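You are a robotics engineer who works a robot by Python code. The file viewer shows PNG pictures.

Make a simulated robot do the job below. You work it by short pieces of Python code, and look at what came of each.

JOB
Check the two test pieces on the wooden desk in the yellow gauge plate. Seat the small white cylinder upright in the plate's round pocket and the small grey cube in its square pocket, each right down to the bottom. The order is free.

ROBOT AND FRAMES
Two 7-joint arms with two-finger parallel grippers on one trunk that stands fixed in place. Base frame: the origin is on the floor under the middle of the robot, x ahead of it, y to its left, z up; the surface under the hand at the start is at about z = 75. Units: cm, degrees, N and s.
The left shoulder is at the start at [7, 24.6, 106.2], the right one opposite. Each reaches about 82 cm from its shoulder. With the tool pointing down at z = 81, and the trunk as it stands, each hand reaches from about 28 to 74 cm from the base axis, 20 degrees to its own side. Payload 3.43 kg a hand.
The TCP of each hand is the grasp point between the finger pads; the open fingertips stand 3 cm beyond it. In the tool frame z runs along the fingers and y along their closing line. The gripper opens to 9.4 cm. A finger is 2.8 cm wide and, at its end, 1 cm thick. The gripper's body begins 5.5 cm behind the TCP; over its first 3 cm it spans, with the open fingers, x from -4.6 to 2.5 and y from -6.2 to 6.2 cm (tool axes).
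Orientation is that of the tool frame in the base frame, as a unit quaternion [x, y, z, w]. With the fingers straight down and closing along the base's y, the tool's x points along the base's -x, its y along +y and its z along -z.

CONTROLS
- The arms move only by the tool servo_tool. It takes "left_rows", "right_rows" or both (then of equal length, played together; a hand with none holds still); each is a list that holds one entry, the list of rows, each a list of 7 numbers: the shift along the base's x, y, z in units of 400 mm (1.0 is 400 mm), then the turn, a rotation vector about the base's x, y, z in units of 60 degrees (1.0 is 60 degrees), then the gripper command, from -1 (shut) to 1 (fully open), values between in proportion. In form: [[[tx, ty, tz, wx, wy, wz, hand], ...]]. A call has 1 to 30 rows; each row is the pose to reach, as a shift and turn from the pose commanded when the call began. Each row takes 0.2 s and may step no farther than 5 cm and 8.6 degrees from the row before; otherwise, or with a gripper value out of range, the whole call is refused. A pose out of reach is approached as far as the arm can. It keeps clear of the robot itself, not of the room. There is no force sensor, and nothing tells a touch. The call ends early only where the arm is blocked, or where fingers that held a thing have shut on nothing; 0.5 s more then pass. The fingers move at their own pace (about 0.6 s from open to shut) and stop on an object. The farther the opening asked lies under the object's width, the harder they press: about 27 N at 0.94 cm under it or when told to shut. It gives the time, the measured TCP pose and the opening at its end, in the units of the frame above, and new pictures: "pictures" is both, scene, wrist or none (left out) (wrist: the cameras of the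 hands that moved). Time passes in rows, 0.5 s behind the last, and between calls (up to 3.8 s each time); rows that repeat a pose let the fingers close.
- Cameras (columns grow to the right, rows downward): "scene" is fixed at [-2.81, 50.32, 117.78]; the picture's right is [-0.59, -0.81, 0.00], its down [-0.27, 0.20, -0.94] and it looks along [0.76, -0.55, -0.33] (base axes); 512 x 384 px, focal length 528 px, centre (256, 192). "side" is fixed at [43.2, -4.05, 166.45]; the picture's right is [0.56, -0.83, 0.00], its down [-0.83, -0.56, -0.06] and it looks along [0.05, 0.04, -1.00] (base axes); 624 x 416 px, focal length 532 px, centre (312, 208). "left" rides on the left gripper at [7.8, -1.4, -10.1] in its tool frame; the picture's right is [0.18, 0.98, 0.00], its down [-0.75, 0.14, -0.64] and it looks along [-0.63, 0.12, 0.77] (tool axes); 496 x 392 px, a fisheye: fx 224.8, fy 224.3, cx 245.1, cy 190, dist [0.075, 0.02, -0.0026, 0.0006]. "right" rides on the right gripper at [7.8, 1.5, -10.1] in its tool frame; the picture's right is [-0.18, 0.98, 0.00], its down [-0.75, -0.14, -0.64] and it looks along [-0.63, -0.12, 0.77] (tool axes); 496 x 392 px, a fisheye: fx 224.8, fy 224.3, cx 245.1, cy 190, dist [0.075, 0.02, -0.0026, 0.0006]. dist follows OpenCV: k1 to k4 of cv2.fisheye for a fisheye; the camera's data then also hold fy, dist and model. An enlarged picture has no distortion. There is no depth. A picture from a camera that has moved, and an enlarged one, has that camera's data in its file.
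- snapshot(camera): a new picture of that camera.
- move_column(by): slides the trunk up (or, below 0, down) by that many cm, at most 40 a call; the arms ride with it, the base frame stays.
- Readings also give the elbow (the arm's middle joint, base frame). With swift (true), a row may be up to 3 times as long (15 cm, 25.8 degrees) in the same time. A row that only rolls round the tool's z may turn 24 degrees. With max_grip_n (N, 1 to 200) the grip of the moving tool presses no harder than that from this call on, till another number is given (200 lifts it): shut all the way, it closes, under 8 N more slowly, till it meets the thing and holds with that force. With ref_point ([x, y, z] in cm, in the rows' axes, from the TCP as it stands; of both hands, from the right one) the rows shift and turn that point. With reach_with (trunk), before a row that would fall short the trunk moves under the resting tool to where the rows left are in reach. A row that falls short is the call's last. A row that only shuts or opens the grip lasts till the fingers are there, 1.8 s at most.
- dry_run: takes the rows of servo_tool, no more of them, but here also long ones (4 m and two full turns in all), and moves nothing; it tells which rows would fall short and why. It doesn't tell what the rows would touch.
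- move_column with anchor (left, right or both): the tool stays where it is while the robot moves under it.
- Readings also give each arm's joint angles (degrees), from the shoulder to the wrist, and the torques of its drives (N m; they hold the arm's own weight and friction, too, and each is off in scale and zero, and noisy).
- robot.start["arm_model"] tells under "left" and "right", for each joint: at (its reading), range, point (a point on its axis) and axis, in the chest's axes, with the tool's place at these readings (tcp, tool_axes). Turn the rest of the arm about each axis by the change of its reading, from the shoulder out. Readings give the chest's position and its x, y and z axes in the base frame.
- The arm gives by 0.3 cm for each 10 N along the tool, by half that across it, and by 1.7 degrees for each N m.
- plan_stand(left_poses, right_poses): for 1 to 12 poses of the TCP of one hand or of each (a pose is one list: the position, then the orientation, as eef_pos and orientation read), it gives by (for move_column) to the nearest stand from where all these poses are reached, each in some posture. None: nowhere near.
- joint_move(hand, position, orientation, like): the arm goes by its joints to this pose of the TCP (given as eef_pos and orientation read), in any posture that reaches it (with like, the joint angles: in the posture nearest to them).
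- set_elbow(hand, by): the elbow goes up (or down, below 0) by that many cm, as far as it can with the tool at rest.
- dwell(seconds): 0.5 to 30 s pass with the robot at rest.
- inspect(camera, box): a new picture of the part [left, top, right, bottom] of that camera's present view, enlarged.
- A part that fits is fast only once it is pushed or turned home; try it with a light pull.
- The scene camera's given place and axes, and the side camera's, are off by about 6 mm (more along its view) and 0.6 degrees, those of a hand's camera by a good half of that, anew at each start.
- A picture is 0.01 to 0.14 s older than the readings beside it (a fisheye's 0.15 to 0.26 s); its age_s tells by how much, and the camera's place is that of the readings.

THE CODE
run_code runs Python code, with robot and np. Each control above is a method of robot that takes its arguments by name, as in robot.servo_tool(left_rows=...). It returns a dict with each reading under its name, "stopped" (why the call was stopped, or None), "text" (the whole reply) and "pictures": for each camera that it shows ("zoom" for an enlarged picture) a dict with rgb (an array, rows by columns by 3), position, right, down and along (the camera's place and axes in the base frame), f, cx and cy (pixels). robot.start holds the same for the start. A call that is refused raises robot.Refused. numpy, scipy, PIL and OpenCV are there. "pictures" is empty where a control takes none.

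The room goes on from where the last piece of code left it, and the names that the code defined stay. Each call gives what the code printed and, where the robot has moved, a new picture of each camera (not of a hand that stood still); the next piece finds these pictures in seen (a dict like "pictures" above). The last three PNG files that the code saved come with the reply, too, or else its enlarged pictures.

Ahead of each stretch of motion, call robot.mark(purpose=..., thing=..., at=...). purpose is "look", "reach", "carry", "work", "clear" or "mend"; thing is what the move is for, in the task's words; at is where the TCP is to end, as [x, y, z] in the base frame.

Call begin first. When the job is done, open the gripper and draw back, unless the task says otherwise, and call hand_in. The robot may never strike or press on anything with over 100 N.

Request:
begin()

```text
The code runs in /workdir/runs/start0.
time: 0.0
left_eef_pos: [52.54, 26.15, 107.48]
left_orientation: [0.0, 1.0, 0.001, 0.0]
left_finger_gap: 9.41
left_joint angles: [160.4, 3.2, 0.8, 85.7, 22.8, -89.0, 26.7]
left_joint torques: [10.86, -2.0, 0.75, -8.81, -0.22, 0.06, -0.03]
left_elbow: [19.45, 26.07, 132.07]
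right_eef_pos: [53.07, -24.17, 106.65]
right_orientation: [0.0, 1.0, 0.0, 0.0]
right_finger_gap: 9.39
right_joint angles: [159.1, 3.5, 4.1, 85.5, 20.8, -87.8, 29.6]
right_joint torques: [14.16, 1.15, 2.05, -7.59, -0.12, -0.1, -0.14]
right_elbow: [20.33, -26.38, 132.23]
trunk travel left (down, up): [-64.2, 19.8]
chest position: [0.03, -0.01, 106.29]
chest axes: [[1.0, -0.0002, -0.0001], [0.0002, 1.0, 0.0], [0.0001, 0.0, 1.0]]
at 0 s; pictures: scene, right, left, side
```

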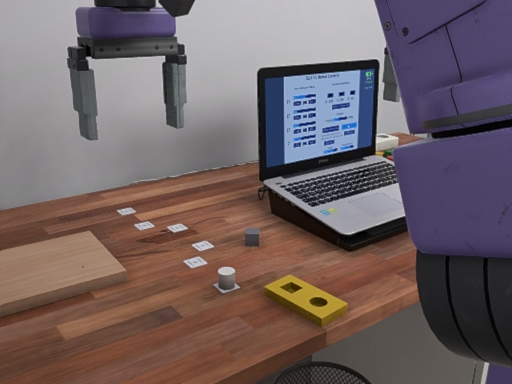

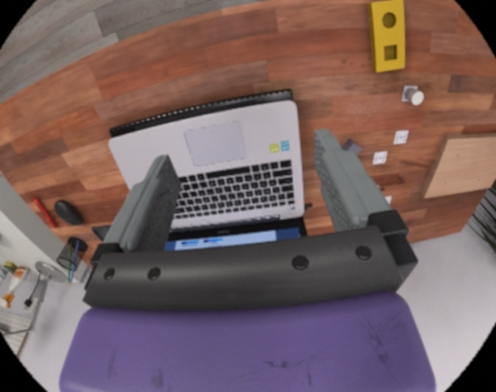

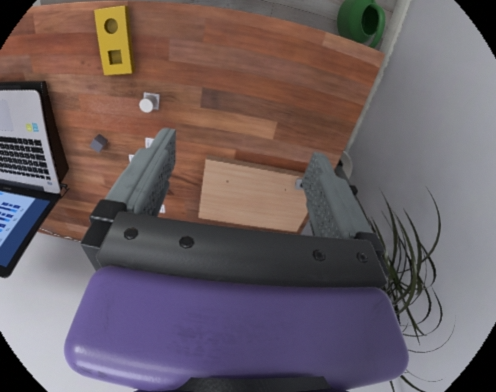

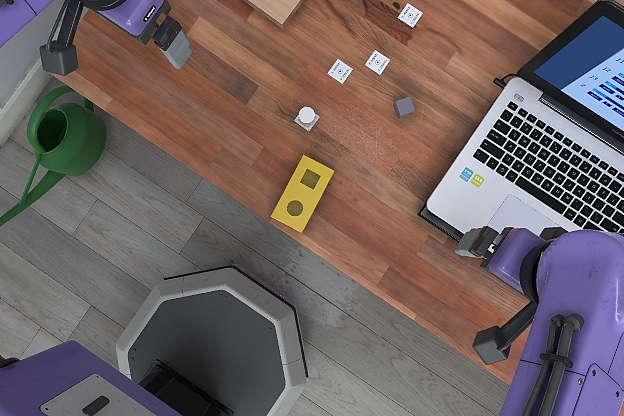

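```python
print(robot.start.keys())
for k,v in robot.start['pictures'].items():
    print(k,{a:b for a,b in v.items() if a!='rgb'})
print(robot.start['arm_model'])
from PIL import Image
Z={}
def zoom(name,cam,box):
    r=robot.inspect(camera=cam,box=box)
    p=r['pictures']['zoom']
    Z[name]=p
    Image.fromarray(p['rgb']).save(name+'.png')
    print(name,p['rgb'].shape,{a:b for a,b in p.items() if a!='rgb'})
    return p
zoom('side_plate','side',[255,145,351,241])
zoom('side_cyl','side',[272,85,342,155])
zoom('side_cube','side',[370,72,440,142])
```

```text
dict_keys(['stopped', 'text', 'time', 'left_eef_pos', 'left_orientation', 'left_finger_gap', 'left_joint angles', 'left_joint torques', 'left_elbow', 'right_eef_pos', 'right_orientation', 'right_finger_gap', 'right_joint angles', 'right_joint torques', 'right_elbow', 'trunk travel left (down, up)', 'chest position', 'chest axes', 'pictures', 'arm_model'])
scene {'position': array([ -2.81,  50.32, 117.78]), 'right': array([-0.5886, -0.8084,  0.    ]), 'down': array([-0.2707,  0.1971, -0.9423]), 'along': array([ 0.7618, -0.5546, -0.3348]), 'f': 527.5, 'cx': 256.0, 'cy': 192.0, 'age_s': 0.121}
right {'position': array([ 45.22, -22.96, 116.53]), 'right': array([0.1847, 0.9828, 0.    ]), 'down': array([ 0.753 , -0.1415,  0.6425]), 'along': array([ 0.6315, -0.1187, -0.7662]), 'f': 224.8, 'cx': 245.1, 'cy': 190.0, 'fy': 224.3, 'dist': array([ 0.075 ,  0.02  , -0.0026,  0.0006]), 'model': 'fisheye', 'age_s': 0.169}
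left {'position': array([ 44.9 ,  24.76, 117.54]), 'right': array([-1.828e-01,  9.832e-01,  7.000e-04]), 'down': array([0.753 , 0.1396, 0.6432]), 'along': array([ 0.6322,  0.1181, -0.7657]), 'f': 224.8, 'cx': 245.1, 'cy': 190.0, 'fy': 224.3, 'dist': array([ 0.075 ,  0.02  , -0.0026,  0.0006]), 'model': 'fisheye', 'age_s': 0.16}
side {'position': array([ 43.2 ,  -4.05, 166.45]), 'right': array([ 0.5604, -0.8282,  0.    ]), 'down': array([-0.8266, -0.5593, -0.0633]), 'along': array([ 0.0524,  0.0355, -0.998 ]), 'f': 531.8, 'cx': 312.0, 'cy': 208.0, 'age_s': 0.14}
{'left': {'at': [160.38, 3.24, 0.75, 85.65, 22.76, -89.02, 26.69], 'range': [[-66.0, 170.0], [-23.0, 147.0], [-147.0, 147.0], [2.0, 144.0], [-164.0, 164.0], [-164.0, 164.0], [-172.0, 172.0]], 'point': [[6.98, 17.71, 0.01], [6.98, 24.63, 0.01], [9.9, 25.12, 8.18], [19.48, 26.23, 26.24], [30.59, 26.3, 26.29], [52.53, 26.11, 20.31], [52.54, 26.1, 14.81]], 'axis': [[0.0, -1.0, 0.0], [-0.942, 0.0, 0.3357], [-0.3352, -0.0566, -0.9405], [-0.0067, 0.9983, -0.0577], [-0.9648, 0.0087, 0.2627], [-0.3892, -0.7736, 0.5001], [-0.0003, 0.0001, 1.0]], 'slides': [False, False, False, False, False, False, False], 'tcp': [52.54, 26.1, 1.31], 'tool_axes': [[-1.0, 0.0002, -0.0003], [0.0002, 1.0, -0.0001], [0.0003, -0.0001, -1.0]]}, 'right': {'at': [159.09, 3.52, 4.05, 85.55, 20.8, -87.81, 29.64], 'range': [[-66.0, 170.0], [-23.0, 147.0], [-147.0, 147.0], [2.0, 144.0], [-164.0, 164.0], [-164.0, 164.0], [-172.0, 172.0]], 'point': [[6.98, -17.71, 0.01], [6.98, -24.63, 0.01], [10.08, -25.16, 8.11], [20.06, -26.2, 25.96], [31.16, -25.69, 25.82], [52.95, -24.2, 19.49], [52.95, -24.2, 13.99]], 'axis': [[0.0, -1.0, 0.0], [0.9342, 0.0, -0.3567], [0.356, -0.0613, 0.9325], [-0.0442, 0.9956, 0.0823], [0.9583, 0.0655, -0.2783], [0.4282, -0.7527, -0.5001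], [0.0005, 0.0002, -1.0]], 'slides': [False, False, False, False, False, False, False], 'tcp': [52.96, -24.2, 0.49], 'tool_axes': [[-1.0, 0.0003, -0.0005], [0.0003, 1.0, 0.0002], [0.0005, 0.0002, -1.0]]}}
side_plate (416, 624, 3) {'position': array([ 43.2 ,  -4.05, 166.45]), 'right': array([ 0.5604, -0.8282,  0.    ]), 'down': array([-0.8266, -0.5593, -0.0633]), 'along': array([ 0.0524,  0.0355, -0.998 ]), 'f': 2304.6, 'cx': 351.0, 'cy': 273.0, 'age_s': 0.14}
side_cyl (416, 624, 3) {'position': array([ 43.2 ,  -4.05, 166.45]), 'right': array([ 0.5604, -0.8282,  0.    ]), 'down': array([-0.8266, -0.5593, -0.0633]), 'along': array([ 0.0524,  0.0355, -0.998 ]), 'f': 3160.6, 'cx': 341.7, 'cy': 731.0, 'age_s': 0.14}
side_cube (416, 624, 3) {'position': array([ 43.2 ,  -4.05, 166.45]), 'right': array([ 0.5604, -0.8282,  0.    ]), 'down': array([-0.8266, -0.5593, -0.0633]), 'along': array([ 0.0524,  0.0355, -0.998 ]), 'f': 3160.6, 'cx': -240.7, 'cy': 808.2, 'age_s': 0.14}
at 0 s; pictures: side_plate.png, side_cyl.png, side_cube.png
```

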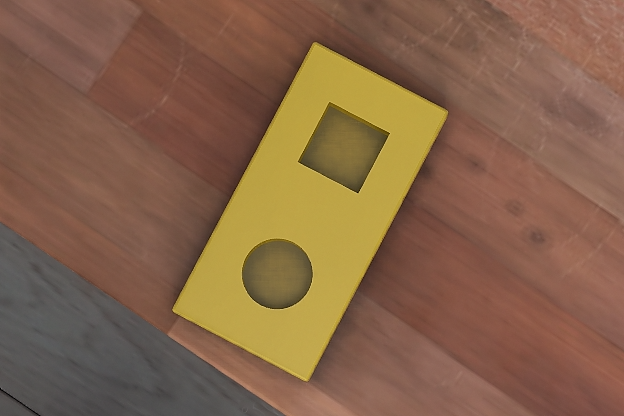

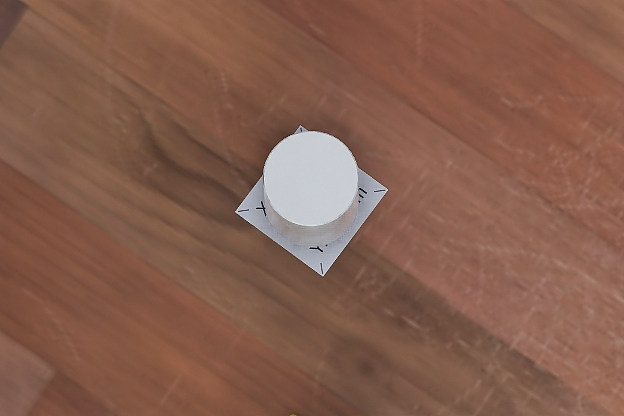

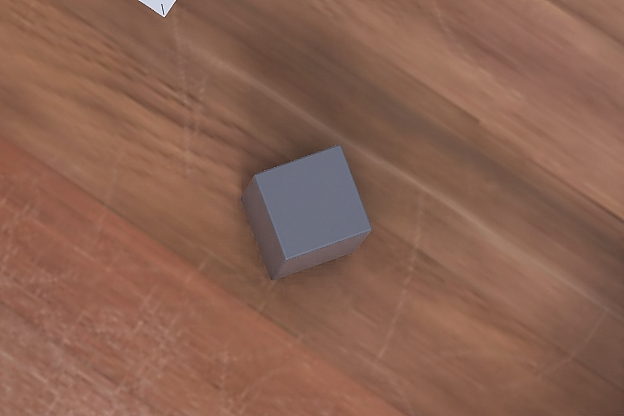

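```python
zoom('sc_plate','scene',[258,265,354,337])
zoom('sc_cyl','scene',[190,250,270,310])
zoom('sc_cube','scene',[212,208,292,268])
```

```text
sc_plate (384, 512, 3) {'position': array([ -2.81,  50.32, 117.78]), 'right': array([-0.5886, -0.8084,  0.    ]), 'down': array([-0.2707,  0.1971, -0.9423]), 'along': array([ 0.7618, -0.5546, -0.3348]), 'f': 2813.4, 'cx': -10.7, 'cy': -389.3, 'age_s': 0.121}
sc_cyl (384, 512, 3) {'position': array([ -2.81,  50.32, 117.78]), 'right': array([-0.5886, -0.8084,  0.    ]), 'down': array([-0.2707,  0.1971, -0.9423]), 'along': array([ 0.7618, -0.5546, -0.3348]), 'f': 3376.1, 'cx': 422.4, 'cy': -371.2, 'age_s': 0.121}
sc_cube (384, 512, 3) {'position': array([ -2.81,  50.32, 117.78]), 'right': array([-0.5886, -0.8084,  0.    ]), 'down': array([-0.2707,  0.1971, -0.9423]), 'along': array([ 0.7618, -0.5546, -0.3348]), 'f': 3376.1, 'cx': 281.6, 'cy': -102.4, 'age_s': 0.121}
at 0 s; pictures: sc_plate.png, sc_cyl.png, sc_cube.png
```

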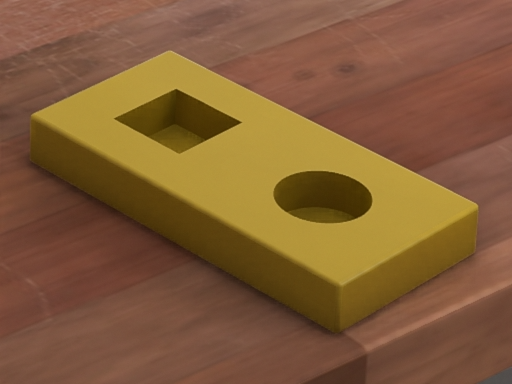

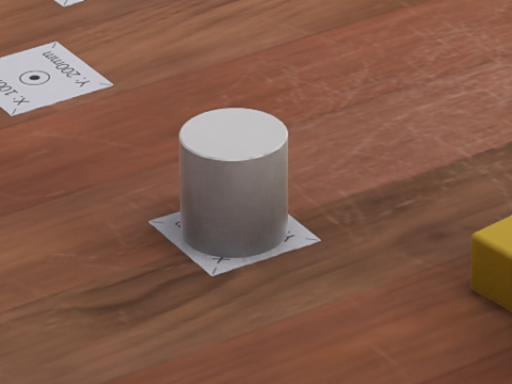

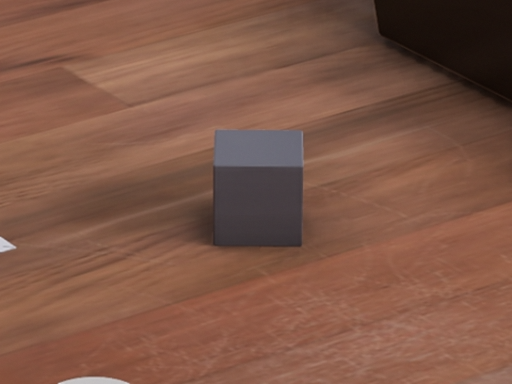

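```python
zoom('l_plate','left',[70,0,165,80])
zoom('l_cyl','left',[115,75,185,130])
zoom('l_cube','left',[65,115,135,170])
```

```text
l_plate (496, 496, 3) {'position': array([ 44.9 ,  24.76, 117.54]), 'right': array([-1.828e-01,  9.832e-01,  7.000e-04]), 'down': array([0.753 , 0.1396, 0.6432]), 'along': array([ 0.6322,  0.1181, -0.7657]), 'f': 644.6, 'cx': 749.2, 'cy': 829.7, 'age_s': 0.16}
l_cyl (496, 496, 3) {'position': array([ 44.9 ,  24.76, 117.54]), 'right': array([-1.828e-01,  9.832e-01,  7.000e-04]), 'down': array([0.753 , 0.1396, 0.6432]), 'along': array([ 0.6322,  0.1181, -0.7657]), 'f': 1225.5, 'cx': 835.9, 'cy': 787.9, 'age_s': 0.16}
l_cube (496, 496, 3) {'position': array([ 44.9 ,  24.76, 117.54]), 'right': array([-1.828e-01,  9.832e-01,  7.000e-04]), 'down': array([0.753 , 0.1396, 0.6432]), 'along': array([ 0.6322,  0.1181, -0.7657]), 'f': 1063.8, 'cx': 1052.2, 'cy': 517.9, 'age_s': 0.16}
at 0 s; pictures: l_plate.png, l_cyl.png, l_cube.png
```

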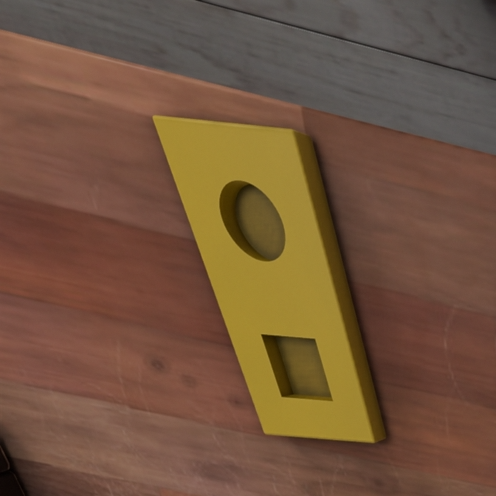

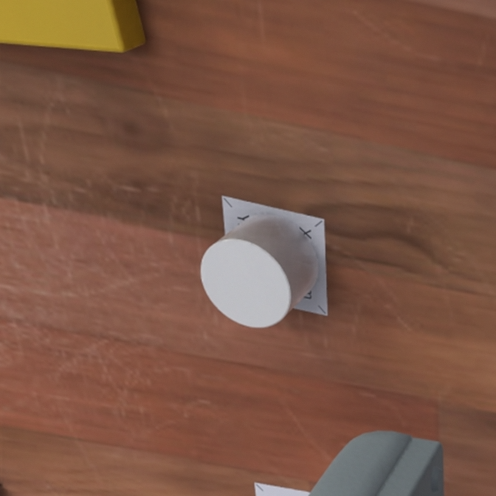

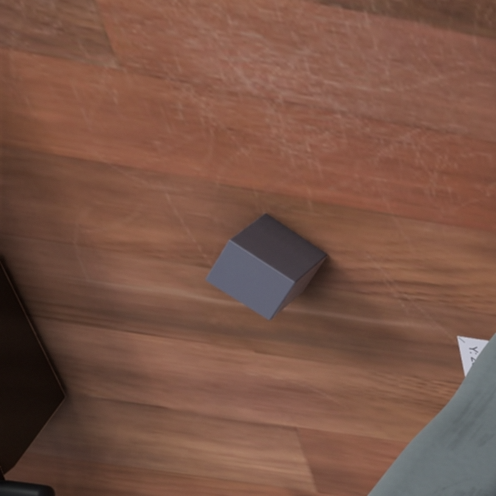

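```python
zoom('r_plate','right',[340,0,435,80])
zoom('r_cyl','right',[378,68,448,123])
zoom('r_cube','right',[330,115,420,175])
```

```text
r_plate (496, 496, 3) {'position': array([ 45.22, -22.96, 116.53]), 'right': array([0.1847, 0.9828, 0.    ]), 'down': array([ 0.753 , -0.1415,  0.6425]), 'along': array([ 0.6315, -0.1187, -0.7662]), 'f': 590.9, 'cx': -279.4, 'cy': 798.6, 'age_s': 0.169}
r_cyl (496, 496, 3) {'position': array([ 45.22, -22.96, 116.53]), 'right': array([0.1847, 0.9828, 0.    ]), 'down': array([ 0.753 , -0.1415,  0.6425]), 'along': array([ 0.6315, -0.1187, -0.7662]), 'f': 848.6, 'cx': -564.9, 'cy': 710.1, 'age_s': 0.169}
r_cube (496, 496, 3) {'position': array([ 45.22, -22.96, 116.53]), 'right': array([0.1847, 0.9828, 0.    ]), 'down': array([ 0.753 , -0.1415,  0.6425]), 'along': array([ 0.6315, -0.1187, -0.7662]), 'f': 890.2, 'cx': -349.7, 'cy': 460.5, 'age_s': 0.169}
at 0 s; pictures: r_plate.png, r_cyl.png, r_cube.png
```

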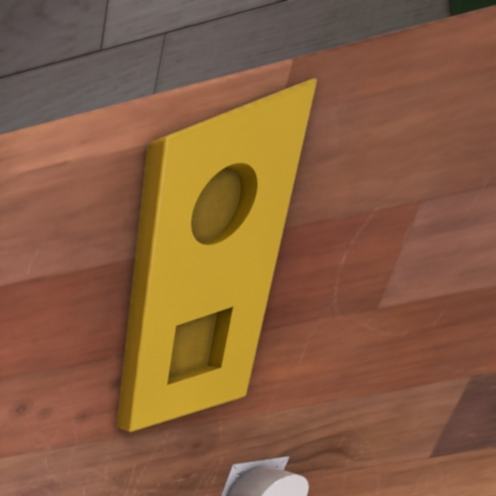

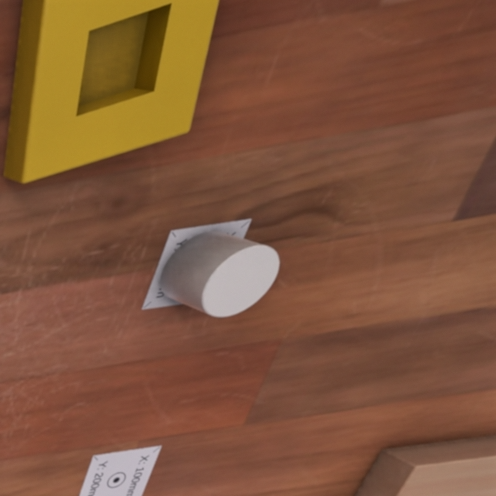

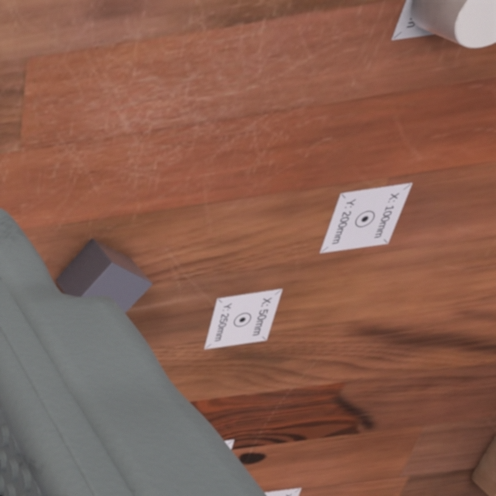

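```python
from scipy.optimize import least_squares
from scipy.spatial.transform import Rotation as Rot
np.set_printoptions(precision=3,suppress=True,linewidth=150)
def Rm(p):
    M=np.array([p['right'],p['down'],p['along']]).T
    u,s,vt=np.linalg.svd(M); return u@vt
def proj(p,X,c=np.zeros(6)):
    R=Rm(p); pos=p['position']+R@c[:3]; R=R@Rot.from_rotvec(np.radians(c[3:])).as_matrix()
    q=(np.atleast_2d(X)-pos)@R
    return np.stack([p['f']*q[:,0]/q[:,2]+p['cx'],p['f']*q[:,1]/q[:,2]+p['cy']],1)
def ray(p,uv,c=np.zeros(6)):
    R=Rm(p); pos=p['position']+R@c[:3]; R=R@Rot.from_rotvec(np.radians(c[3:])).as_matrix()
    d=R@np.array([(uv[0]-p['cx'])/p['f'],(uv[1]-p['cy'])/p['f'],1]); return pos,d/np.linalg.norm(d)
def onz(p,uv,z,c=np.zeros(6)):
    o,d=ray(p,uv,c); return o+d*(z-o[2])/d[2]
obs={
'A':{'side_plate':(330,102),'sc_plate':(114,119),'l_plate':(332.5,400.5),'r_plate':(221,367)},
'B':{'side_plate':(390,133),'sc_plate':(177,89),'l_plate':(282,397),'r_plate':(167,384)},
'C':{'side_plate':(359,193),'sc_plate':(242,122),'l_plate':(261,334),'r_plate':(175,325)},
'D':{'side_plate':(298,161),'sc_plate':(180,153),'l_plate':(315,338),'r_plate':(233,307)},
'O':{'side_plate':(277.5,273.5),'sc_plate':(323,196.5),'l_plate':(252.5,220.5),'r_plate':(224.5,203.5)},
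'fl':{'side_cyl':(301,125),'sc_cyl':(149,223),'l_cyl':(327,316)},
'fr':{'side_cyl':(388,189),'r_cyl':(142,309)},
'nr':{'side_cyl':(323,276),'sc_cyl':(320,239),'l_cyl':(222,196),'r_cyl':(171,230)},
'nl':{'side_cyl':(235,211),'sc_cyl':(213,275),'l_cyl':(325,219),'r_cyl':(252,218)},
'cyl':{'side_cyl':(311,178),'sc_cyl':(234,134),'l_cyl':(246,283),'r_cyl':(241,281)},
'cL':{'side_cube':(255,176),'sc_cube':(214,166),'l_cube':(295,282),'r_cube':(152,283)},
'cF':{'side_cube':(340,146),'sc_cube':(215,130),'l_cube':(270,320)},
'cR':{'side_cube':(371,230),'sc_cube':(303,131),'l_cube':(207,279)},
'cN':{'side_cube':(286,260),'sc_cube':(303,167),'l_cube':(231,239),'r_cube':(112,262)},
'cNb':{'side_cube':(273,280),'sc_cube':(302,246),'l_cube':(267,213),'r_cube':(93,239)},
}
camof=lambda n:n.split('_')[0]
cams=['side','sc','l','r']
sig={'side':[.4,.4,.8,.4,.4,.4],'sc':[.4,.4,.8,.4,.4,.4],'l':[.2,.2,.35,.25,.25,.25],'r':[.2,.2,.35,.25,.25,.25]}
def tri(o):
    A=np.zeros((3,3));b=np.zeros(3)
    for n,uv in o.items():
        p,d=ray(Z[n],uv); M=np.eye(3)-np.outer(d,d);A+=M;b+=M@p
    return np.linalg.solve(A,b)
names=list(obs)
x0=np.concatenate([np.zeros(24)]+[tri(obs[k]) for k in names])
def res(x):
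    C={c:x[6*i:6*i+6] for i,c in enumerate(cams)}
    r=[C[c]/sig[c] for c in cams]
    for i,k in enumerate(names):
        X=x[24+3*i:27+3*i]
        for n,uv in obs[k].items(): r.append((proj(Z[n],X,C[camof(n)])[0]-uv)/1.0)
    return np.concatenate(r)
s=least_squares(res,x0)
C={c:s.x[6*i:6*i+6] for i,c in enumerate(cams)}
print(C, np.sqrt(np.mean(s.fun[24:]**2)))
P={k:s.x[24+3*i:27+3*i] for i,k in enumerate(names)}
cov=np.linalg.inv(s.jac.T@s.jac)
for i,k in enumerate(names): print(k,P[k],x0[24+3*i:27+3*i],np.sqrt(np.diag(cov))[24+3*i:27+3*i])
for a,b in ['AB','BC','CD','DA',('cL','cF'),('cF','cR'),('cR','cN'),('cN','cL'),('cN','cNb')]:
    d=P[b]-P[a];print(a,b,np.linalg.norm(d),np.degrees(np.arctan2(d[1],d[0])))
```

```text
{'side': array([-0.035, -0.006, -0.164,  0.051,  0.202,  0.072]), 'sc': array([ 0.363, -0.357, -0.413, -0.115,  0.509, -0.182]), 'l': array([ 0.059, -0.028, -0.204,  0.003, -0.21 ,  0.111]), 'r': array([ 0.045,  0.005,  0.557, -0.153,  0.098, -0.076])} 0.39527207589628227
A [53.329  3.46  76.127] [53.374  3.922 76.091] [0.223 0.177 0.355]
B [53.631  0.797 76.112] [53.691  1.26  76.051] [0.224 0.177 0.356]
C [50.979  0.49  76.108] [51.029  0.94  76.051] [0.218 0.177 0.353]
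D [50.676  3.169 76.143] [50.716  3.634 76.118] [0.217 0.176 0.352]
O [46.52   1.388 76.127] [46.569  1.825 76.113] [0.211 0.177 0.348]
fl [62.471 10.041 74.55 ] [62.567 10.531 74.577] [0.253 0.188 0.375]
fr [62.317  6.855 74.566] [62.015  7.037 74.679] [0.255 0.187 0.393]
nr [59.098  6.991 74.604] [59.132  7.459 74.548] [0.241 0.182 0.371]
nl [59.221 10.214 74.617] [59.241 10.683 74.583] [0.242 0.186 0.372]
cyl [60.744  8.521 77.382] [60.779  9.    77.332] [0.243 0.18  0.356]
cL [71.196 -2.691 77.172] [71.362 -2.225 76.973] [0.292 0.186 0.378]
cF [73.288 -4.221 77.203] [73.392 -3.622 77.205] [0.304 0.191 0.385]
cR [71.726 -6.321 77.18 ] [71.841 -5.715 77.179] [0.298 0.193 0.385]
cN [69.645 -4.784 77.152] [69.819 -4.324 76.941] [0.285 0.187 0.377]
cNb [69.684 -4.791 74.577] [69.847 -4.318 74.388] [0.29  0.191 0.394]
A B 2.6799964490780614 -83.54096809626503
B C 2.6699610021651337 -173.38388837144316
C D 2.69712304723174 96.43912289706998
D A 2.669075154707128 6.2524902760387295
cL cF 2.592023231103516 -36.162099640297605
cF cR 2.617851119125593 -126.64228392217453
cR cN 2.5872943473039864 143.54843433476404
cN cL 2.6047241017822143 53.45939524641515
cN cNb 2.575097698488801 -9.909080230669014
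at 0 s; pictures: none, as the robot has not moved
```

```python
zoom('sc_fing','scene',[55,45,195,150])
zoom('side_fing','side',[20,0,210,100])
zoom('l_fing','left',[90,110,390,250])
R0=Rot.from_quat([0,1,0,0])
def ori(yaw,tilt): # fingers lean forward (along yaw) by tilt
    return Rot.from_euler('z',yaw,degrees=True)*Rot.from_euler('y',-tilt,degrees=True)*R0
print(ori(0,30).as_matrix())
def row(p0,r0,p,r,g):
    return list((np.array(p)-p0)/40)+list(np.degrees((r*r0.inv()).as_rotvec())/60)+[g]
cube=np.mean([P[k] for k in ['cL','cF','cR','cN']],0);print(cube)
pL=np.array(robot.start['left_eef_pos']);rL=Rot.from_quat(robot.start['left_orientation'])
pR=np.array(robot.start['right_eef_pos']);rR=Rot.from_quat(robot.start['right_orientation'])
for t in [0,15,20,25,30,35]:
    r=ori(-36.4,t); p=cube+[0,0,-0.6]-3*r.as_matrix()[:,2]
    print('L',t,p,robot.dry_run(left_rows=[[row(pL,rL,p,r,0)]])['text'])
for t in [0,15,20,25]:
    r=ori(53.5,t); p=cube+[0,0,-0.6]-3*r.as_matrix()[:,2]
    print('R',t,p,robot.dry_run(right_rows=[[row(pR,rR,p,r,0)]])['text'])
```

```text
sc_fing (384, 512, 3) {'position': array([ -2.81,  50.32, 117.78]), 'right': array([-0.589, -0.808,  0.   ]), 'down': array([-0.271,  0.197, -0.942]), 'along': array([ 0.762, -0.555, -0.335]), 'f': 1929.2, 'cx': 735.1, 'cy': 537.6, 'age_s': 0.121}
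side_fing (416, 624, 3) {'position': array([ 43.2 ,  -4.05, 166.45]), 'right': array([ 0.56 , -0.828,  0.   ]), 'down': array([-0.827, -0.559, -0.063]), 'along': array([ 0.052,  0.035, -0.998]), 'f': 1746.7, 'cx': 959.0, 'cy': 683.1, 'age_s': 0.14}
l_fing (496, 496, 3) {'position': array([ 44.9 ,  24.76, 117.54]), 'right': array([-0.183,  0.983,  0.001]), 'down': array([0.753, 0.14 , 0.643]), 'along': array([ 0.632,  0.118, -0.766]), 'f': 317.6, 'cx': 258.4, 'cy': 265.3, 'age_s': 0.16}
[[-0.866  0.     0.5  ]
 [ 0.     1.     0.   ]
 [-0.5    0.    -0.866]]
[71.464 -4.504 77.177]
L 0 [71.464 -4.504 79.577] left hand would fall short: row 1 (row 1: the arm is stretched; short by 12.6 cm and 10.0 degrees; no clear posture reaches the last pose from here; with reach_with the robot looks for a place from which the rows are in reach)
L 15 [70.839 -4.043 79.475] left hand would fall short: row 1 (row 1: the arm is stretched; short by 5.0 cm and 4.0 degrees; no clear posture reaches the last pose from here; with reach_with the robot looks for a place from which the rows are in reach)
L 20 [70.638 -3.895 79.396] left hand would fall short: row 1 (row 1: the arm is stretched; short by 2.3 cm and 2.0 degrees; no clear posture reaches the last pose from here; it does with the tool turned by [-18.0, -24.0, 0.0] degrees about the base axes; with reach_with the robot looks for a place from which the rows are in reach)
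L 25 [70.443 -3.752 79.296] every row is in reach
L 30 [70.257 -3.614 79.175] every row is in reach
L 35 [70.079 -3.483 79.034] every row is in reach
R 0 [71.464 -4.504 79.577] right hand would fall short: row 1 (row 1: the arm is stretched; short by 7.8 cm and 11.0 degrees; no clear posture reaches the last pose from here; with reach_with the robot looks for a place from which the rows are in reach)
R 15 [71.002 -5.128 79.475] right hand would fall short: row 1 (row 1: the arm is stretched; short by 1.1 cm and 2.0 degrees; no clear posture reaches the last pose from here; it does with the tool turned by [24.0, -18.0, 0.0] degrees about the base axes; with reach_with the robot looks for a place from which the rows are in reach)
R 20 [70.854 -5.329 79.396] every row is in reach
R 25 [70.71  -5.523 79.296] every row is in reach
at 0 s; pictures: scene, side, sc_fing.png, side_fing.png, l_fing.png
```

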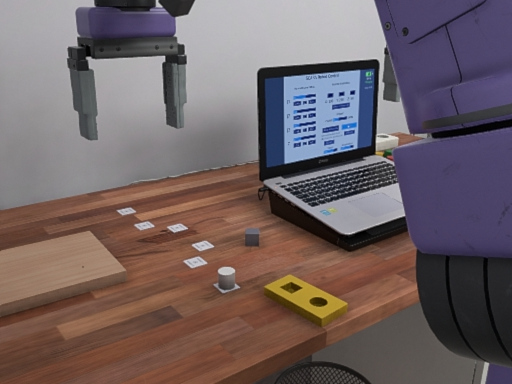

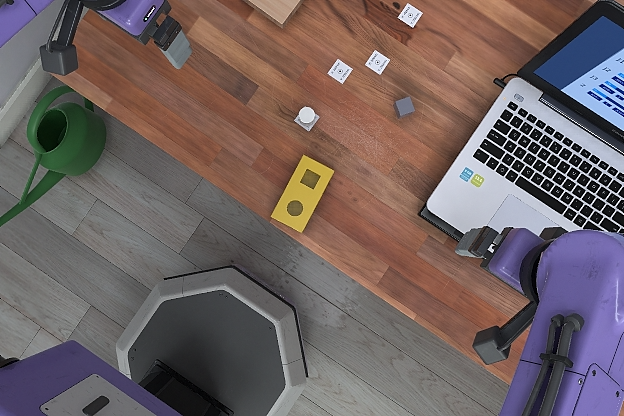

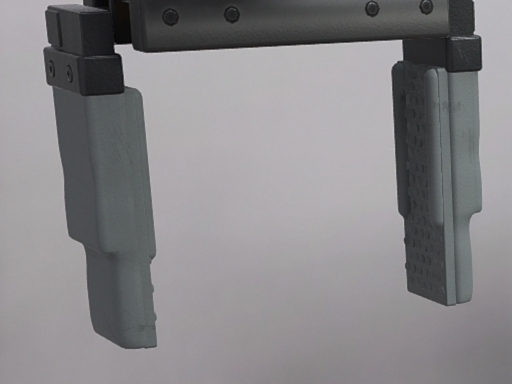

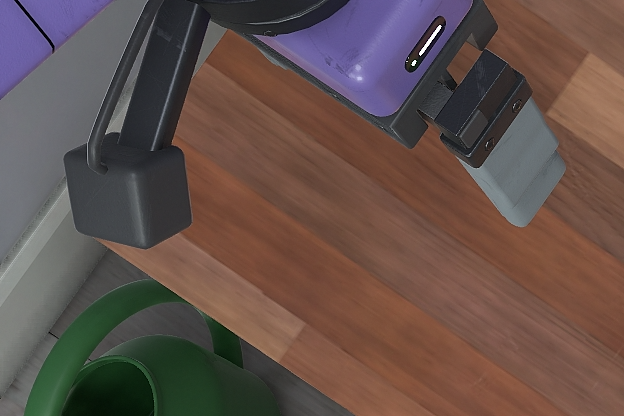

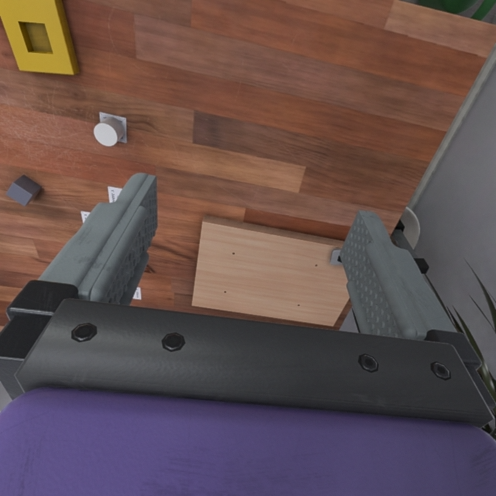

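```python
zoom('sc_f2','scene',[135,80,215,140])
zoom('l_f1','left',[125,115,205,195])
zoom('l_f2','left',[280,140,360,220])
```

```text
sc_f2 (384, 512, 3) {'position': array([ -2.81,  50.32, 117.78]), 'right': array([-0.589, -0.808,  0.   ]), 'down': array([-0.271,  0.197, -0.942]), 'along': array([ 0.762, -0.555, -0.335]), 'f': 3376.1, 'cx': 774.4, 'cy': 716.8, 'age_s': 0.121}
l_f1 (496, 496, 3) {'position': array([ 44.9 ,  24.76, 117.54]), 'right': array([-0.183,  0.983,  0.001]), 'down': array([0.753, 0.14 , 0.643]), 'along': array([ 0.632,  0.118, -0.766]), 'f': 1196.0, 'cx': 710.8, 'cy': 455.9, 'age_s': 0.16}
l_f2 (496, 496, 3) {'position': array([ 44.9 ,  24.76, 117.54]), 'right': array([-0.183,  0.983,  0.001]), 'down': array([0.753, 0.14 , 0.643]), 'along': array([ 0.632,  0.118, -0.766]), 'f': 1243.3, 'cx': -194.3, 'cy': 308.9, 'age_s': 0.16}
at 0 s; pictures: sc_f2.png, l_f1.png, l_f2.png
```

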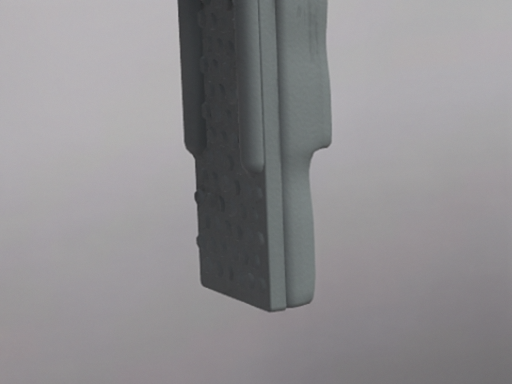

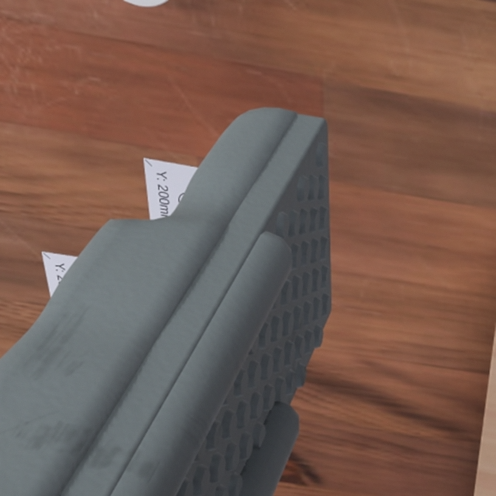

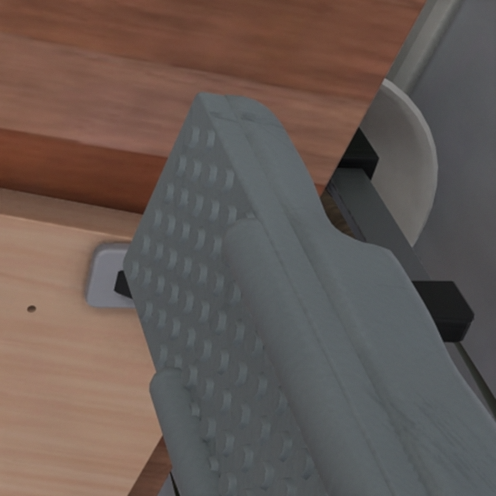

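```python
def tool_pt(p,uv,y,pt,rt,c=np.zeros(6)):
    o,d=ray(p,uv,c); o=rt.inv().apply(o-pt); d=rt.inv().apply(d); return o+d*(y-o[1])/d[1]
for c in [np.zeros(6),C['l']]:
  for n,uv,y in [('l_f1',(327,119),-4.75),('l_f1',(331,313),-4.75),('l_f2',(198,93),4.75),('l_f2',(123,265),4.75)]:
    print(n,uv,tool_pt(Z[n],uv,y,pL,rL,c))
for uv in [(201,286),(271,311)]:
    print(tool_pt(Z['sc_f2'],uv,-4.75,pL,rL,C['sc']))
print(rL.inv().apply(Z['l_f1']['position']-pL), (rL.inv().as_matrix()@Rm(Z['l_f1'])).T)
print(rR.inv().apply(Z['r_cyl']['position']-pR))
# pocket depth
for z in np.arange(74.4,75.3,0.1):
    print(round(z,2),proj(Z['sc_plate'],[P['B'][0],P['B'][1],z],C['sc']),proj(Z['l_plate'],[P['B'][0],P['B'][1],z],C['l']))
for n in ['sc_plate','side_plate']:
    im=Image.fromarray(Z[n]['rgb'])
    box={'sc_plate':(100,70,390,240),'side_plate':(220,90,420,320)}[n]
    im.crop(box).resize(((box[2]-box[0])*4,(box[3]-box[1])*4),Image.BICUBIC).save(n+'_c.png')
```

```text
l_f1 (327, 119) [ 0.857 -4.75   3.348]
l_f1 (331, 313) [-1.91  -4.75   3.338]
l_f2 (198, 93) [0.889 4.75  3.293]
l_f2 (123, 265) [-1.797  4.75   3.258]
l_f1 (327, 119) [ 1.06  -4.75   3.139]
l_f1 (331, 313) [-1.665 -4.75   3.088]
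l_f2 (198, 93) [1.005 4.75  3.198]
l_f2 (123, 265) [-1.704  4.75   3.185]
[-1.287 -4.75   3.135]
[ 1.47  -4.75   3.104]
[  7.64   -1.37  -10.063] [[ 0.183  0.983  0.001]
 [-0.753  0.141 -0.643]
 [-0.632  0.117  0.766]]
[ 7.85  1.21 -9.88]
74.4 [[175.01  138.723]] [[298.974 392.391]]
74.5 [[175.103 135.831]] [[298.013 392.613]]
74.6 [[175.196 132.937]] [[297.048 392.836]]
74.7 [[175.288 130.04 ]] [[296.079 393.059]]
74.8 [[175.381 127.141]] [[295.106 393.284]]
74.9 [[175.475 124.24 ]] [[294.129 393.509]]
75.0 [[175.568 121.336]] [[293.147 393.735]]
75.1 [[175.661 118.431]] [[292.162 393.963]]
75.2 [[175.754 115.522]] [[291.172 394.191]]
at 0 s; pictures: sc_plate_c.png, side_plate_c.png
```

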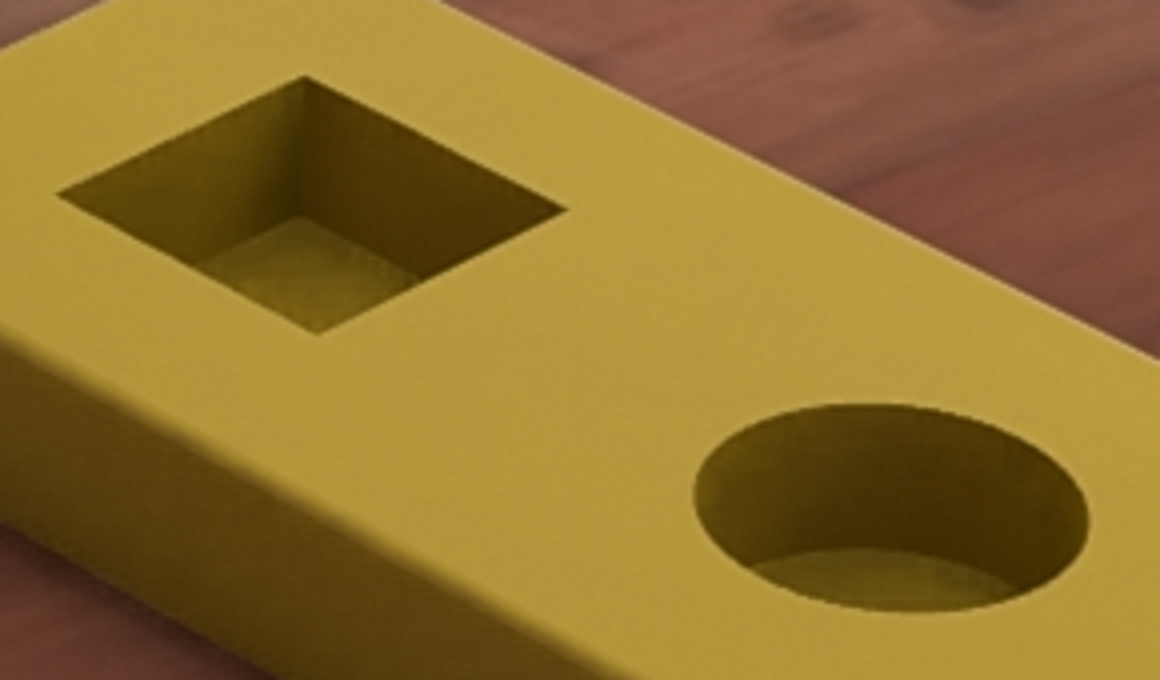

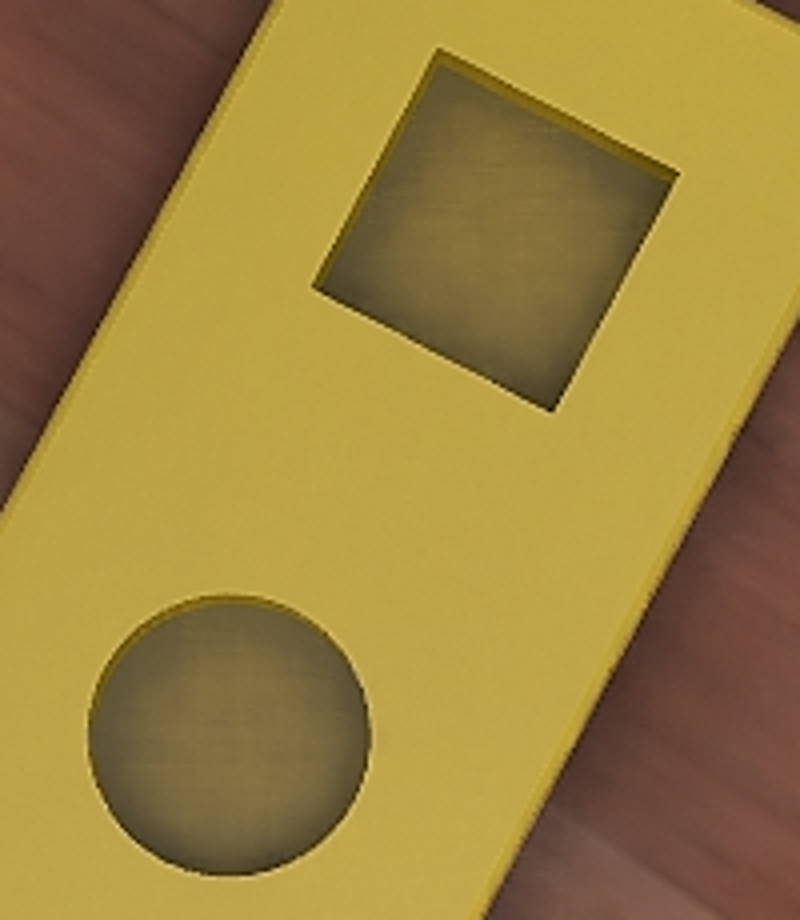

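```python
import cv2
from scipy.ndimage import map_coordinates, gaussian_filter, gaussian_filter1d
def find_edge(p,uv,tn,w=4,tw=2):
    if 'fl' not in p: p['fl']=p['rgb'].astype(float)
    im=p['fl']; n=np.stack([-tn[:,1],tn[:,0]],1)
    s=np.arange(-w-3,w+3.01,0.25); t=np.arange(-tw,tw+.1,1.)
    G=uv[:,None,None,:]+s[None,:,None,None]*n[:,None,None,:]+t[None,None,:,None]*tn[:,None,None,:]-0.5
    v=np.stack([map_coordinates(im[...,c],[G[...,1],G[...,0]],order=1,mode='nearest').mean(2) for c in range(3)],-1)
    g=np.linalg.norm(gaussian_filter1d(v,3,axis=1,order=1),axis=2)*4
    g2=g.copy(); g2[:,np.abs(s)>w]=0
    i=g2.argmax(1); k=np.arange(len(i))
    a,b,c=g[k,i-1],g[k,i],g[k,i+1]
    off=s[i]+0.25*np.clip(0.5*(a-c)/np.minimum(a-2*b+c,-1e-9),-1,1)
    H,W=im.shape[:2]
    ok=(b>=a)&(b>=c)&(b>2.0)&(uv[:,0]>6)&(uv[:,0]<W-6)&(uv[:,1]>6)&(uv[:,1]<H-6)
    return uv+off[:,None]*n,n,ok
def seg(a,b,n=12,lo=.1,hi=.9):
    t=np.linspace(lo,hi,n)[:,None]; X=a+(b-a)*t; return X,X+(b-a)*1e-3
def arc(c,r,a0,a1,n=30,R=np.eye(3)):
    t=np.radians(np.linspace(a0,a1,n)); f=lambda t:c+r*np.stack([np.cos(t),np.sin(t),0*t],1)@R.T
    return f(t),f(t+1e-3)
def Rz(a): return Rot.from_euler('z',a,degrees=True).as_matrix()
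def sq(c,s,R,sy=None):
    sy=s if sy is None else sy
    return [c+R@np.array([i*s/2,j*sy/2,0]) for i,j in [(1,1),(1,-1),(-1,-1),(-1,1)]]
def edgefit(model,x0,prior,ws=(4,3,2),show=None):
    x=np.array(x0,float)
    for w in ws:
        M=[]
        for n,c,(X,X2) in model(x):
            u=proj(Z[n],X,c); t=proj(Z[n],X2,c)-u; t/=np.linalg.norm(t,axis=1)[:,None]
            M.append(find_edge(Z[n],u,t,w))
        def res(x):
            r=[]
            for (n,c,(X,X2)),(e,nn,ok) in zip(model(x),M):
                d=(((proj(Z[n],X,c)-e)*nn).sum(1))[ok]/0.5
                r.append(np.sign(d)*np.sqrt(2*np.log1p(d*d/2)))
            return np.concatenate(r+[prior(x)])
        s=least_squares(res,x,x_scale='jac'); x=s.x
    rep=[]
    for (n,c,(X,X2)),(e,nn,ok) in zip(model(x),M):
        d=(((proj(Z[n],X,c)-e)*nn).sum(1))[ok]; rep.append((n,int(ok.sum()),round(float(np.median(d)),2) if ok.any() else None,round(float(d.std()),2) if ok.any() else None))
    sd=np.sqrt(np.abs(np.diag(np.linalg.pinv(s.jac.T@s.jac))))
    return x,sd,rep
def overlay(n,items,k=2,fn=None):
    im=cv2.resize(Z[n]['rgb'],None,fx=k,fy=k,interpolation=cv2.INTER_CUBIC).copy()
    for m,c,(X,X2) in items:
        if m==n:
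            for u in proj(Z[n],X,c): cv2.circle(im,(int((u[0]*k-.5)*16),int((u[1]*k-.5)*16)),18,(255,0,0),-1,cv2.LINE_AA,4)
    Image.fromarray(im).save((fn or n+'_o')+'.png')
def sil(c,r,h,campos,R=np.eye(3),lo=.1,hi=.9,n=8):
    d=R.T@(campos-c); a=np.arctan2(d[1],d[0]); b=np.arccos(r/np.hypot(d[0],d[1])); out=[]
    for t in (a+b,a-b):
        p=c+R@np.array([r*np.cos(t),r*np.sin(t),0]); out.append(seg(p,p+R[:,2]*h,n,lo,hi))
    return out
def model0(x):
    Cc={c:x[6*i:6*i+6] for i,c in enumerate(cams)}
    zd,zp,sx,sy,syaw,ss,ox,oy,orad,cx,cy,cyaw,cs,yx,yy,yr,yh,lx,ly,lyaw,ls,dep=x[24:]
    E=[]
    S=sq(np.array([sx,sy,zp]),ss,Rz(syaw)); K=sq(np.array([cx,cy,zd+cs]),cs,Rz(cyaw)); Kb=sq(np.array([cx,cy,zd]),cs,Rz(cyaw)); Lb=sq(np.array([lx,ly,zd+.02]),ls,Rz(lyaw))
    for c in cams:
        for i in range(4): E.append((c+'_plate',Cc[c],seg(S[i],S[(i+1)%4])))
        E.append((c+'_plate',Cc[c],arc(np.array([ox,oy,zp]),orad,0,350,36)))
        E.append((c+'_cyl',Cc[c],arc(np.array([yx,yy,zd+yh]),yr,0,350,36)))
    for c in ['side','sc','l']:
        for i in range(4): E.append((c+'_cube',Cc[c],seg(K[i],K[(i+1)%4])))
    for c in ['sc','l']:
        E+= [(c+'_cube',Cc[c],e) for e in [seg(K[2],Kb[2]),seg(K[3],Kb[3]),seg(Kb[2],Kb[3])]]
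    E+=[('sc_cyl',Cc['sc'],e) for e in sil(np.array([yx,yy,zd]),yr,yh,Z['sc_cyl']['position'],lo=.3)]
    for c,ii in [('side',[1,2]),('sc',[2,3]),('l',[2,3]),('r',[1,2])]:
        for i in ii: E.append((c+'_cyl',Cc[c],seg(Lb[i],Lb[(i+1)%4])))
    dz=np.array([0,0,dep])
    E+=[('sc_plate',Cc['sc'],e) for e in [seg(S[1]-dz,S[0]-dz,5,.05,.35),seg(S[1]-dz,S[2]-dz,5,.05,.35),arc(np.array([ox,oy,zp-dep]),orad,-70,-20,8)]]
    return E
sqc=np.mean([P[k] for k in 'ABCD'],0)
x0=np.concatenate([C[c] for c in cams]+[[74.57,76.12,sqc[0],sqc[1],6.45,2.68,46.52,1.39,1.39,71.46,-4.5,-36.4,2.6,60.74,8.52,1.34,2.8,60.78,8.52,-2.5,3.23,1.2]])
SG=np.concatenate([sig[c] for c in cams])
x,sd,rep=edgefit(model0,x0,lambda x:x[:24]/SG)
nm='zd,zp,sx,sy,syaw,ss,ox,oy,orad,cx,cy,cyaw,cs,yx,yy,yr,yh,lx,ly,lyaw,ls,dep'.split(',')
W=dict(zip(nm,x[24:]))
for k,v,e in zip(nm,x[24:],sd[24:]): print(k,round(v,3),round(e,3))
C={c:x[6*i:6*i+6] for i,c in enumerate(cams)};print(C);print(rep)
print(np.degrees(np.arctan2(W['sy']-W['oy'],W['sx']-W['ox'])),np.hypot(W['sy']-W['oy'],W['sx']-W['ox']))
```

```text
zd 74.287 0.309
zp 75.917 0.301
sx 52.163 0.187
sy 1.977 0.144
syaw 6.359 0.191
ss 2.7 0.014
ox 46.537 0.179
oy 1.35 0.142
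orad 1.39 0.007
cx 71.576 0.248
cy -4.515 0.166
cyaw -36.258 0.178
cs 2.645 0.014
yx 60.812 0.207
yy 8.546 0.15
yr 1.385 0.007
yh 2.823 0.017
lx 60.818 0.208
ly 8.549 0.151
lyaw -2.555 0.185
ls 3.255 0.02
dep 1.21 0.008
{'side': array([ 0.06 , -0.144, -0.249, -0.04 ,  0.157,  0.053]), 'sc': array([ 0.156, -0.375, -0.728, -0.222,  0.576, -0.498]), 'l': array([-0.02 ,  0.044, -0.325,  0.103,  0.106,  0.171]), 'r': array([ 0.048, -0.133,  0.575, -0.26 ,  0.008, -0.144])}
[('side_plate', 12, 0.11, 0.07), ('side_plate', 12, 0.15, 0.05), ('side_plate', 12, 0.17, 0.07), ('side_plate', 12, 0.12, 0.06), ('side_plate', 36, -0.1, 0.08), ('side_cyl', 36, 0.19, 0.49), ('sc_plate', 12, -0.1, 0.04), ('sc_plate', 12, -0.05, 0.08), ('sc_plate', 12, -0.11, 0.04), ('sc_plate', 12, -0.08, 0.05), ('sc_plate', 36, 0.06, 0.06), ('sc_cyl', 36, -0.23, 0.24), ('l_plate', 12, 0.05, 0.04), ('l_plate', 12, -0.06, 0.02), ('l_plate', 12, 0.02, 0.06), ('l_plate', 12, 0.02, 0.03), ('l_plate', 36, -0.0, 0.06), ('l_cyl', 36, 0.06, 0.13), ('r_plate', 12, -0.07, 0.04), ('r_plate', 12, -0.04, 0.03), ('r_plate', 12, -0.13, 0.05), ('r_plate', 12, -0.06, 0.04), ('r_plate', 36, 0.06, 0.07), ('r_cyl', 36, -0.11, 0.18), ('side_cube', 12, -0.14, 0.12), ('side_cube', 12, 0.01, 0.08), ('side_cube', 12, -0.15, 0.09), ('side_cube', 12, 0.02, 0.22), ('sc_cube', 12, 0.25, 0.19), ('sc_cube', 12, 1.04, 0.42), ('sc_cube', 12, 0.34, 0.12), ('sc_cube', 12, 0.32, 0.18), ('l_cube', 12, 0.27, 0.08), ('l_cube', 12, -0.12, 0.05), ('l_cube', 12, 0.27, 0.03), ('l_cube', 12, -0.13, 0.11), ('sc_cube', 12, 0.08, 0.24), ('sc_cube', 12, -0.44, 1.05), ('sc_cube', 12, -0.04, 0.21), ('l_cube', 12, -1.2, 0.11), ('l_cube', 12, 0.64, 0.04), ('l_cube', 12, -0.07, 0.15), ('sc_cyl', 8, -0.02, 0.03), ('sc_cyl', 7, 0.32, 0.75), ('side_cyl', 12, -0.03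, 0.02), ('side_cyl', 12, -0.08, 0.03), ('sc_cyl', 12, -0.06, 0.17), ('sc_cyl', 12, -0.08, 0.11), ('l_cyl', 12, -0.01, 0.04), ('l_cyl', 12, 0.12, 0.11), ('r_cyl', 12, 0.05, 0.04), ('r_cyl', 12, 0.14, 0.05), ('sc_plate', 5, 0.09, 0.03), ('sc_plate', 5, -0.06, 0.04), ('sc_plate', 8, -0.08, 0.09)]
6.365897667254207 5.66014730519513
at 0 s; pictures: none, as the robot has not moved
```

```python
cmd={'p':np.array([52.58,26.13,107.53]),'r':R0,'g':1.0}
LOG=[]
gap2g=lambda w:2*w/9.4-1
def mj(t): return t**3*(10-15*t+6*t*t)
def ss_(t): return t*t*(3-2*t)
def path(p1,r1,g1,n,ctrl=None,rwin=(0,1),gwin=(0,1)):
    from math import comb
    pts=[cmd['p']]+[np.array(c,float) for c in (ctrl or [])]+[np.array(p1,float)]
    rv=(r1*cmd['r'].inv()).as_rotvec(); out=[]; m=len(pts)-1
    for i in range(1,n+1):
        t=i/n; s=ss_(t)
        p=sum(comb(m,k)*s**k*(1-s)**(m-k)*pts[k] for k in range(m+1))
        sr=ss_(np.clip((t-rwin[0])/(rwin[1]-rwin[0]),0,1)); sg=np.clip((t-gwin[0])/(gwin[1]-gwin[0]),0,1)
        out.append((p,Rot.from_rotvec(rv*sr)*cmd['r'],float(cmd['g']+(g1-cmd['g'])*sg)))
    return out
def rows_of(ps): return [[[float(v) for v in row(cmd['p'],cmd['r'],p,r,g)] for p,r,g in ps]]
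def play(ps,**kw):
    global last
    r=robot.servo_tool(left_rows=rows_of(ps),**kw); last=r
    cmd['p'],cmd['r'],cmd['g']=ps[-1]
    LOG.append((dict(cmd),r))
    print('stopped',r['stopped'],'t',r['time'],'cmd',cmd['p'],'read',r['left_eef_pos'],'rot err',np.degrees((Rot.from_quat(r['left_orientation'])*cmd['r'].inv()).as_rotvec()),'gap',r['left_finger_gap'])
    print(' q',r['left_joint angles'],'tau',r['left_joint torques'],'elbow',r['left_elbow'],'chest',r['chest position'])
    return r
def grasp_pose(c,zb,yaw,tilt,fwd,htip):
    r=ori(yaw,tilt); tip=np.array([c[0],c[1],zb+htip])+Rz(yaw)@np.array([fwd,0,0])
    return tip-3.1*r.as_matrix()[:,2],r
pg,rg=grasp_pose((71.55,-4.5),74.5,-36.3,30,0.45,2.1)
ph=pg+np.array([0,0,3.2])+Rz(-36.3)@np.array([-1.0,0,0])
ps=path(ph,rg,gap2g(5.5),17,ctrl=[ph+[-5,4,9]],rwin=(0,.85),gwin=(.2,.7))
print(pg,ph)
print(robot.dry_run(left_rows=rows_of(ps+[(pg,rg,0)]))['text'])
pp,rp=grasp_pose((W['sx'],W['sy']),74.8,W['syaw'],30,0.45,2.1)
print(robot.dry_run(left_rows=rows_of(ps+[(pg,rg,0),(pp+[0,0,5],rp,0),(pp,rp,0)]))['text'])
```

```text
[70.663 -3.849 79.285] [69.858 -3.257 82.485]
every row is in reach
every row is in reach
at 0 s; pictures: scene, side
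```

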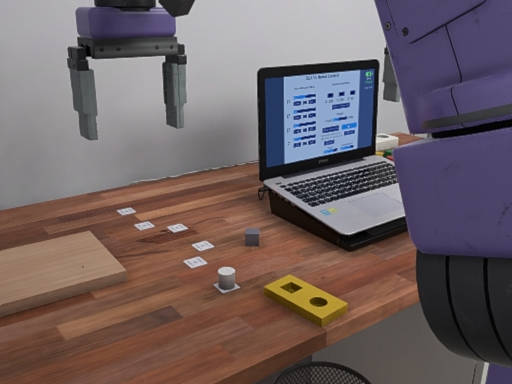

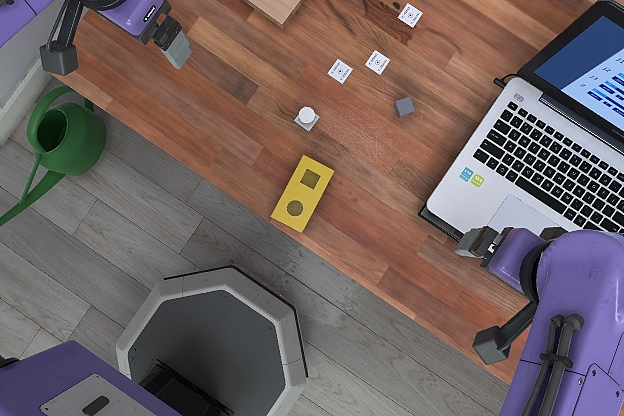

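```python
ps=path(ph,rg,gap2g(5.5),18,ctrl=[ph+[-5,4,9]],rwin=(0,.85),gwin=(.2,.7))
robot.mark(purpose='reach',thing='small grey cube',at=[float(v) for v in pg])
r=play(ps)
def fish(p,X):
    q=(np.atleast_2d(X)-p['position'])@Rm(p); rr=np.hypot(q[:,0],q[:,1]); th=np.arctan2(rr,q[:,2]); k=p['dist']
    td=th*(1+k[0]*th**2+k[1]*th**4+k[2]*th**6+k[3]*th**8)
    return np.stack([p['f']*td*q[:,0]/rr+p['cx'],p['fy']*td*q[:,1]/rr+p['cy']],1)
def zoom(name,cam,box,save=True):
    p=robot.inspect(camera=cam,box=[int(b) for b in box])['pictures']['zoom']; Z[name]=p
    if save: Image.fromarray(p['rgb']).save(name+'.png')
    return p
def zat(name,cam,X,h,save=True):
    p=robot.snapshot(camera=cam)['pictures'][cam]
    u=(fish(p,X) if cam in('left','right') else proj(p,X,C['sc' if cam=='scene' else 'side']))[0].round()
    w=h*{'scene':4/3,'side':1.5}.get(cam,1)
    return zoom(name,cam,[u[0]-w,u[1]-h,u[0]+w,u[1]+h],save)
zat('l1_cube','left',[71.55,-4.5,76],42)
zat('sc1_cube','scene',[71,-4.5,79],36)
zat('l1_wide','left',[71.55,-4.5,78],80)
```

```text
stopped None t 4.0 cmd [69.858 -3.257 82.485] read [69.94, -3.44, 82.49] rot err [0.102 0.08  0.002] gap 5.51
 q [107.2, -16.6, 16.7, 44.4, 6.4, -39.3, -5.8] tau [17.21, 0.65, 1.15, -8.35, -0.2, 0.52, 0.04] elbow [34.12, 15.25, 111.65] chest [0.03, -0.03, 106.3]
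at 4 s; pictures: scene, left, side, l1_cube.png, sc1_cube.png, l1_wide.png
```

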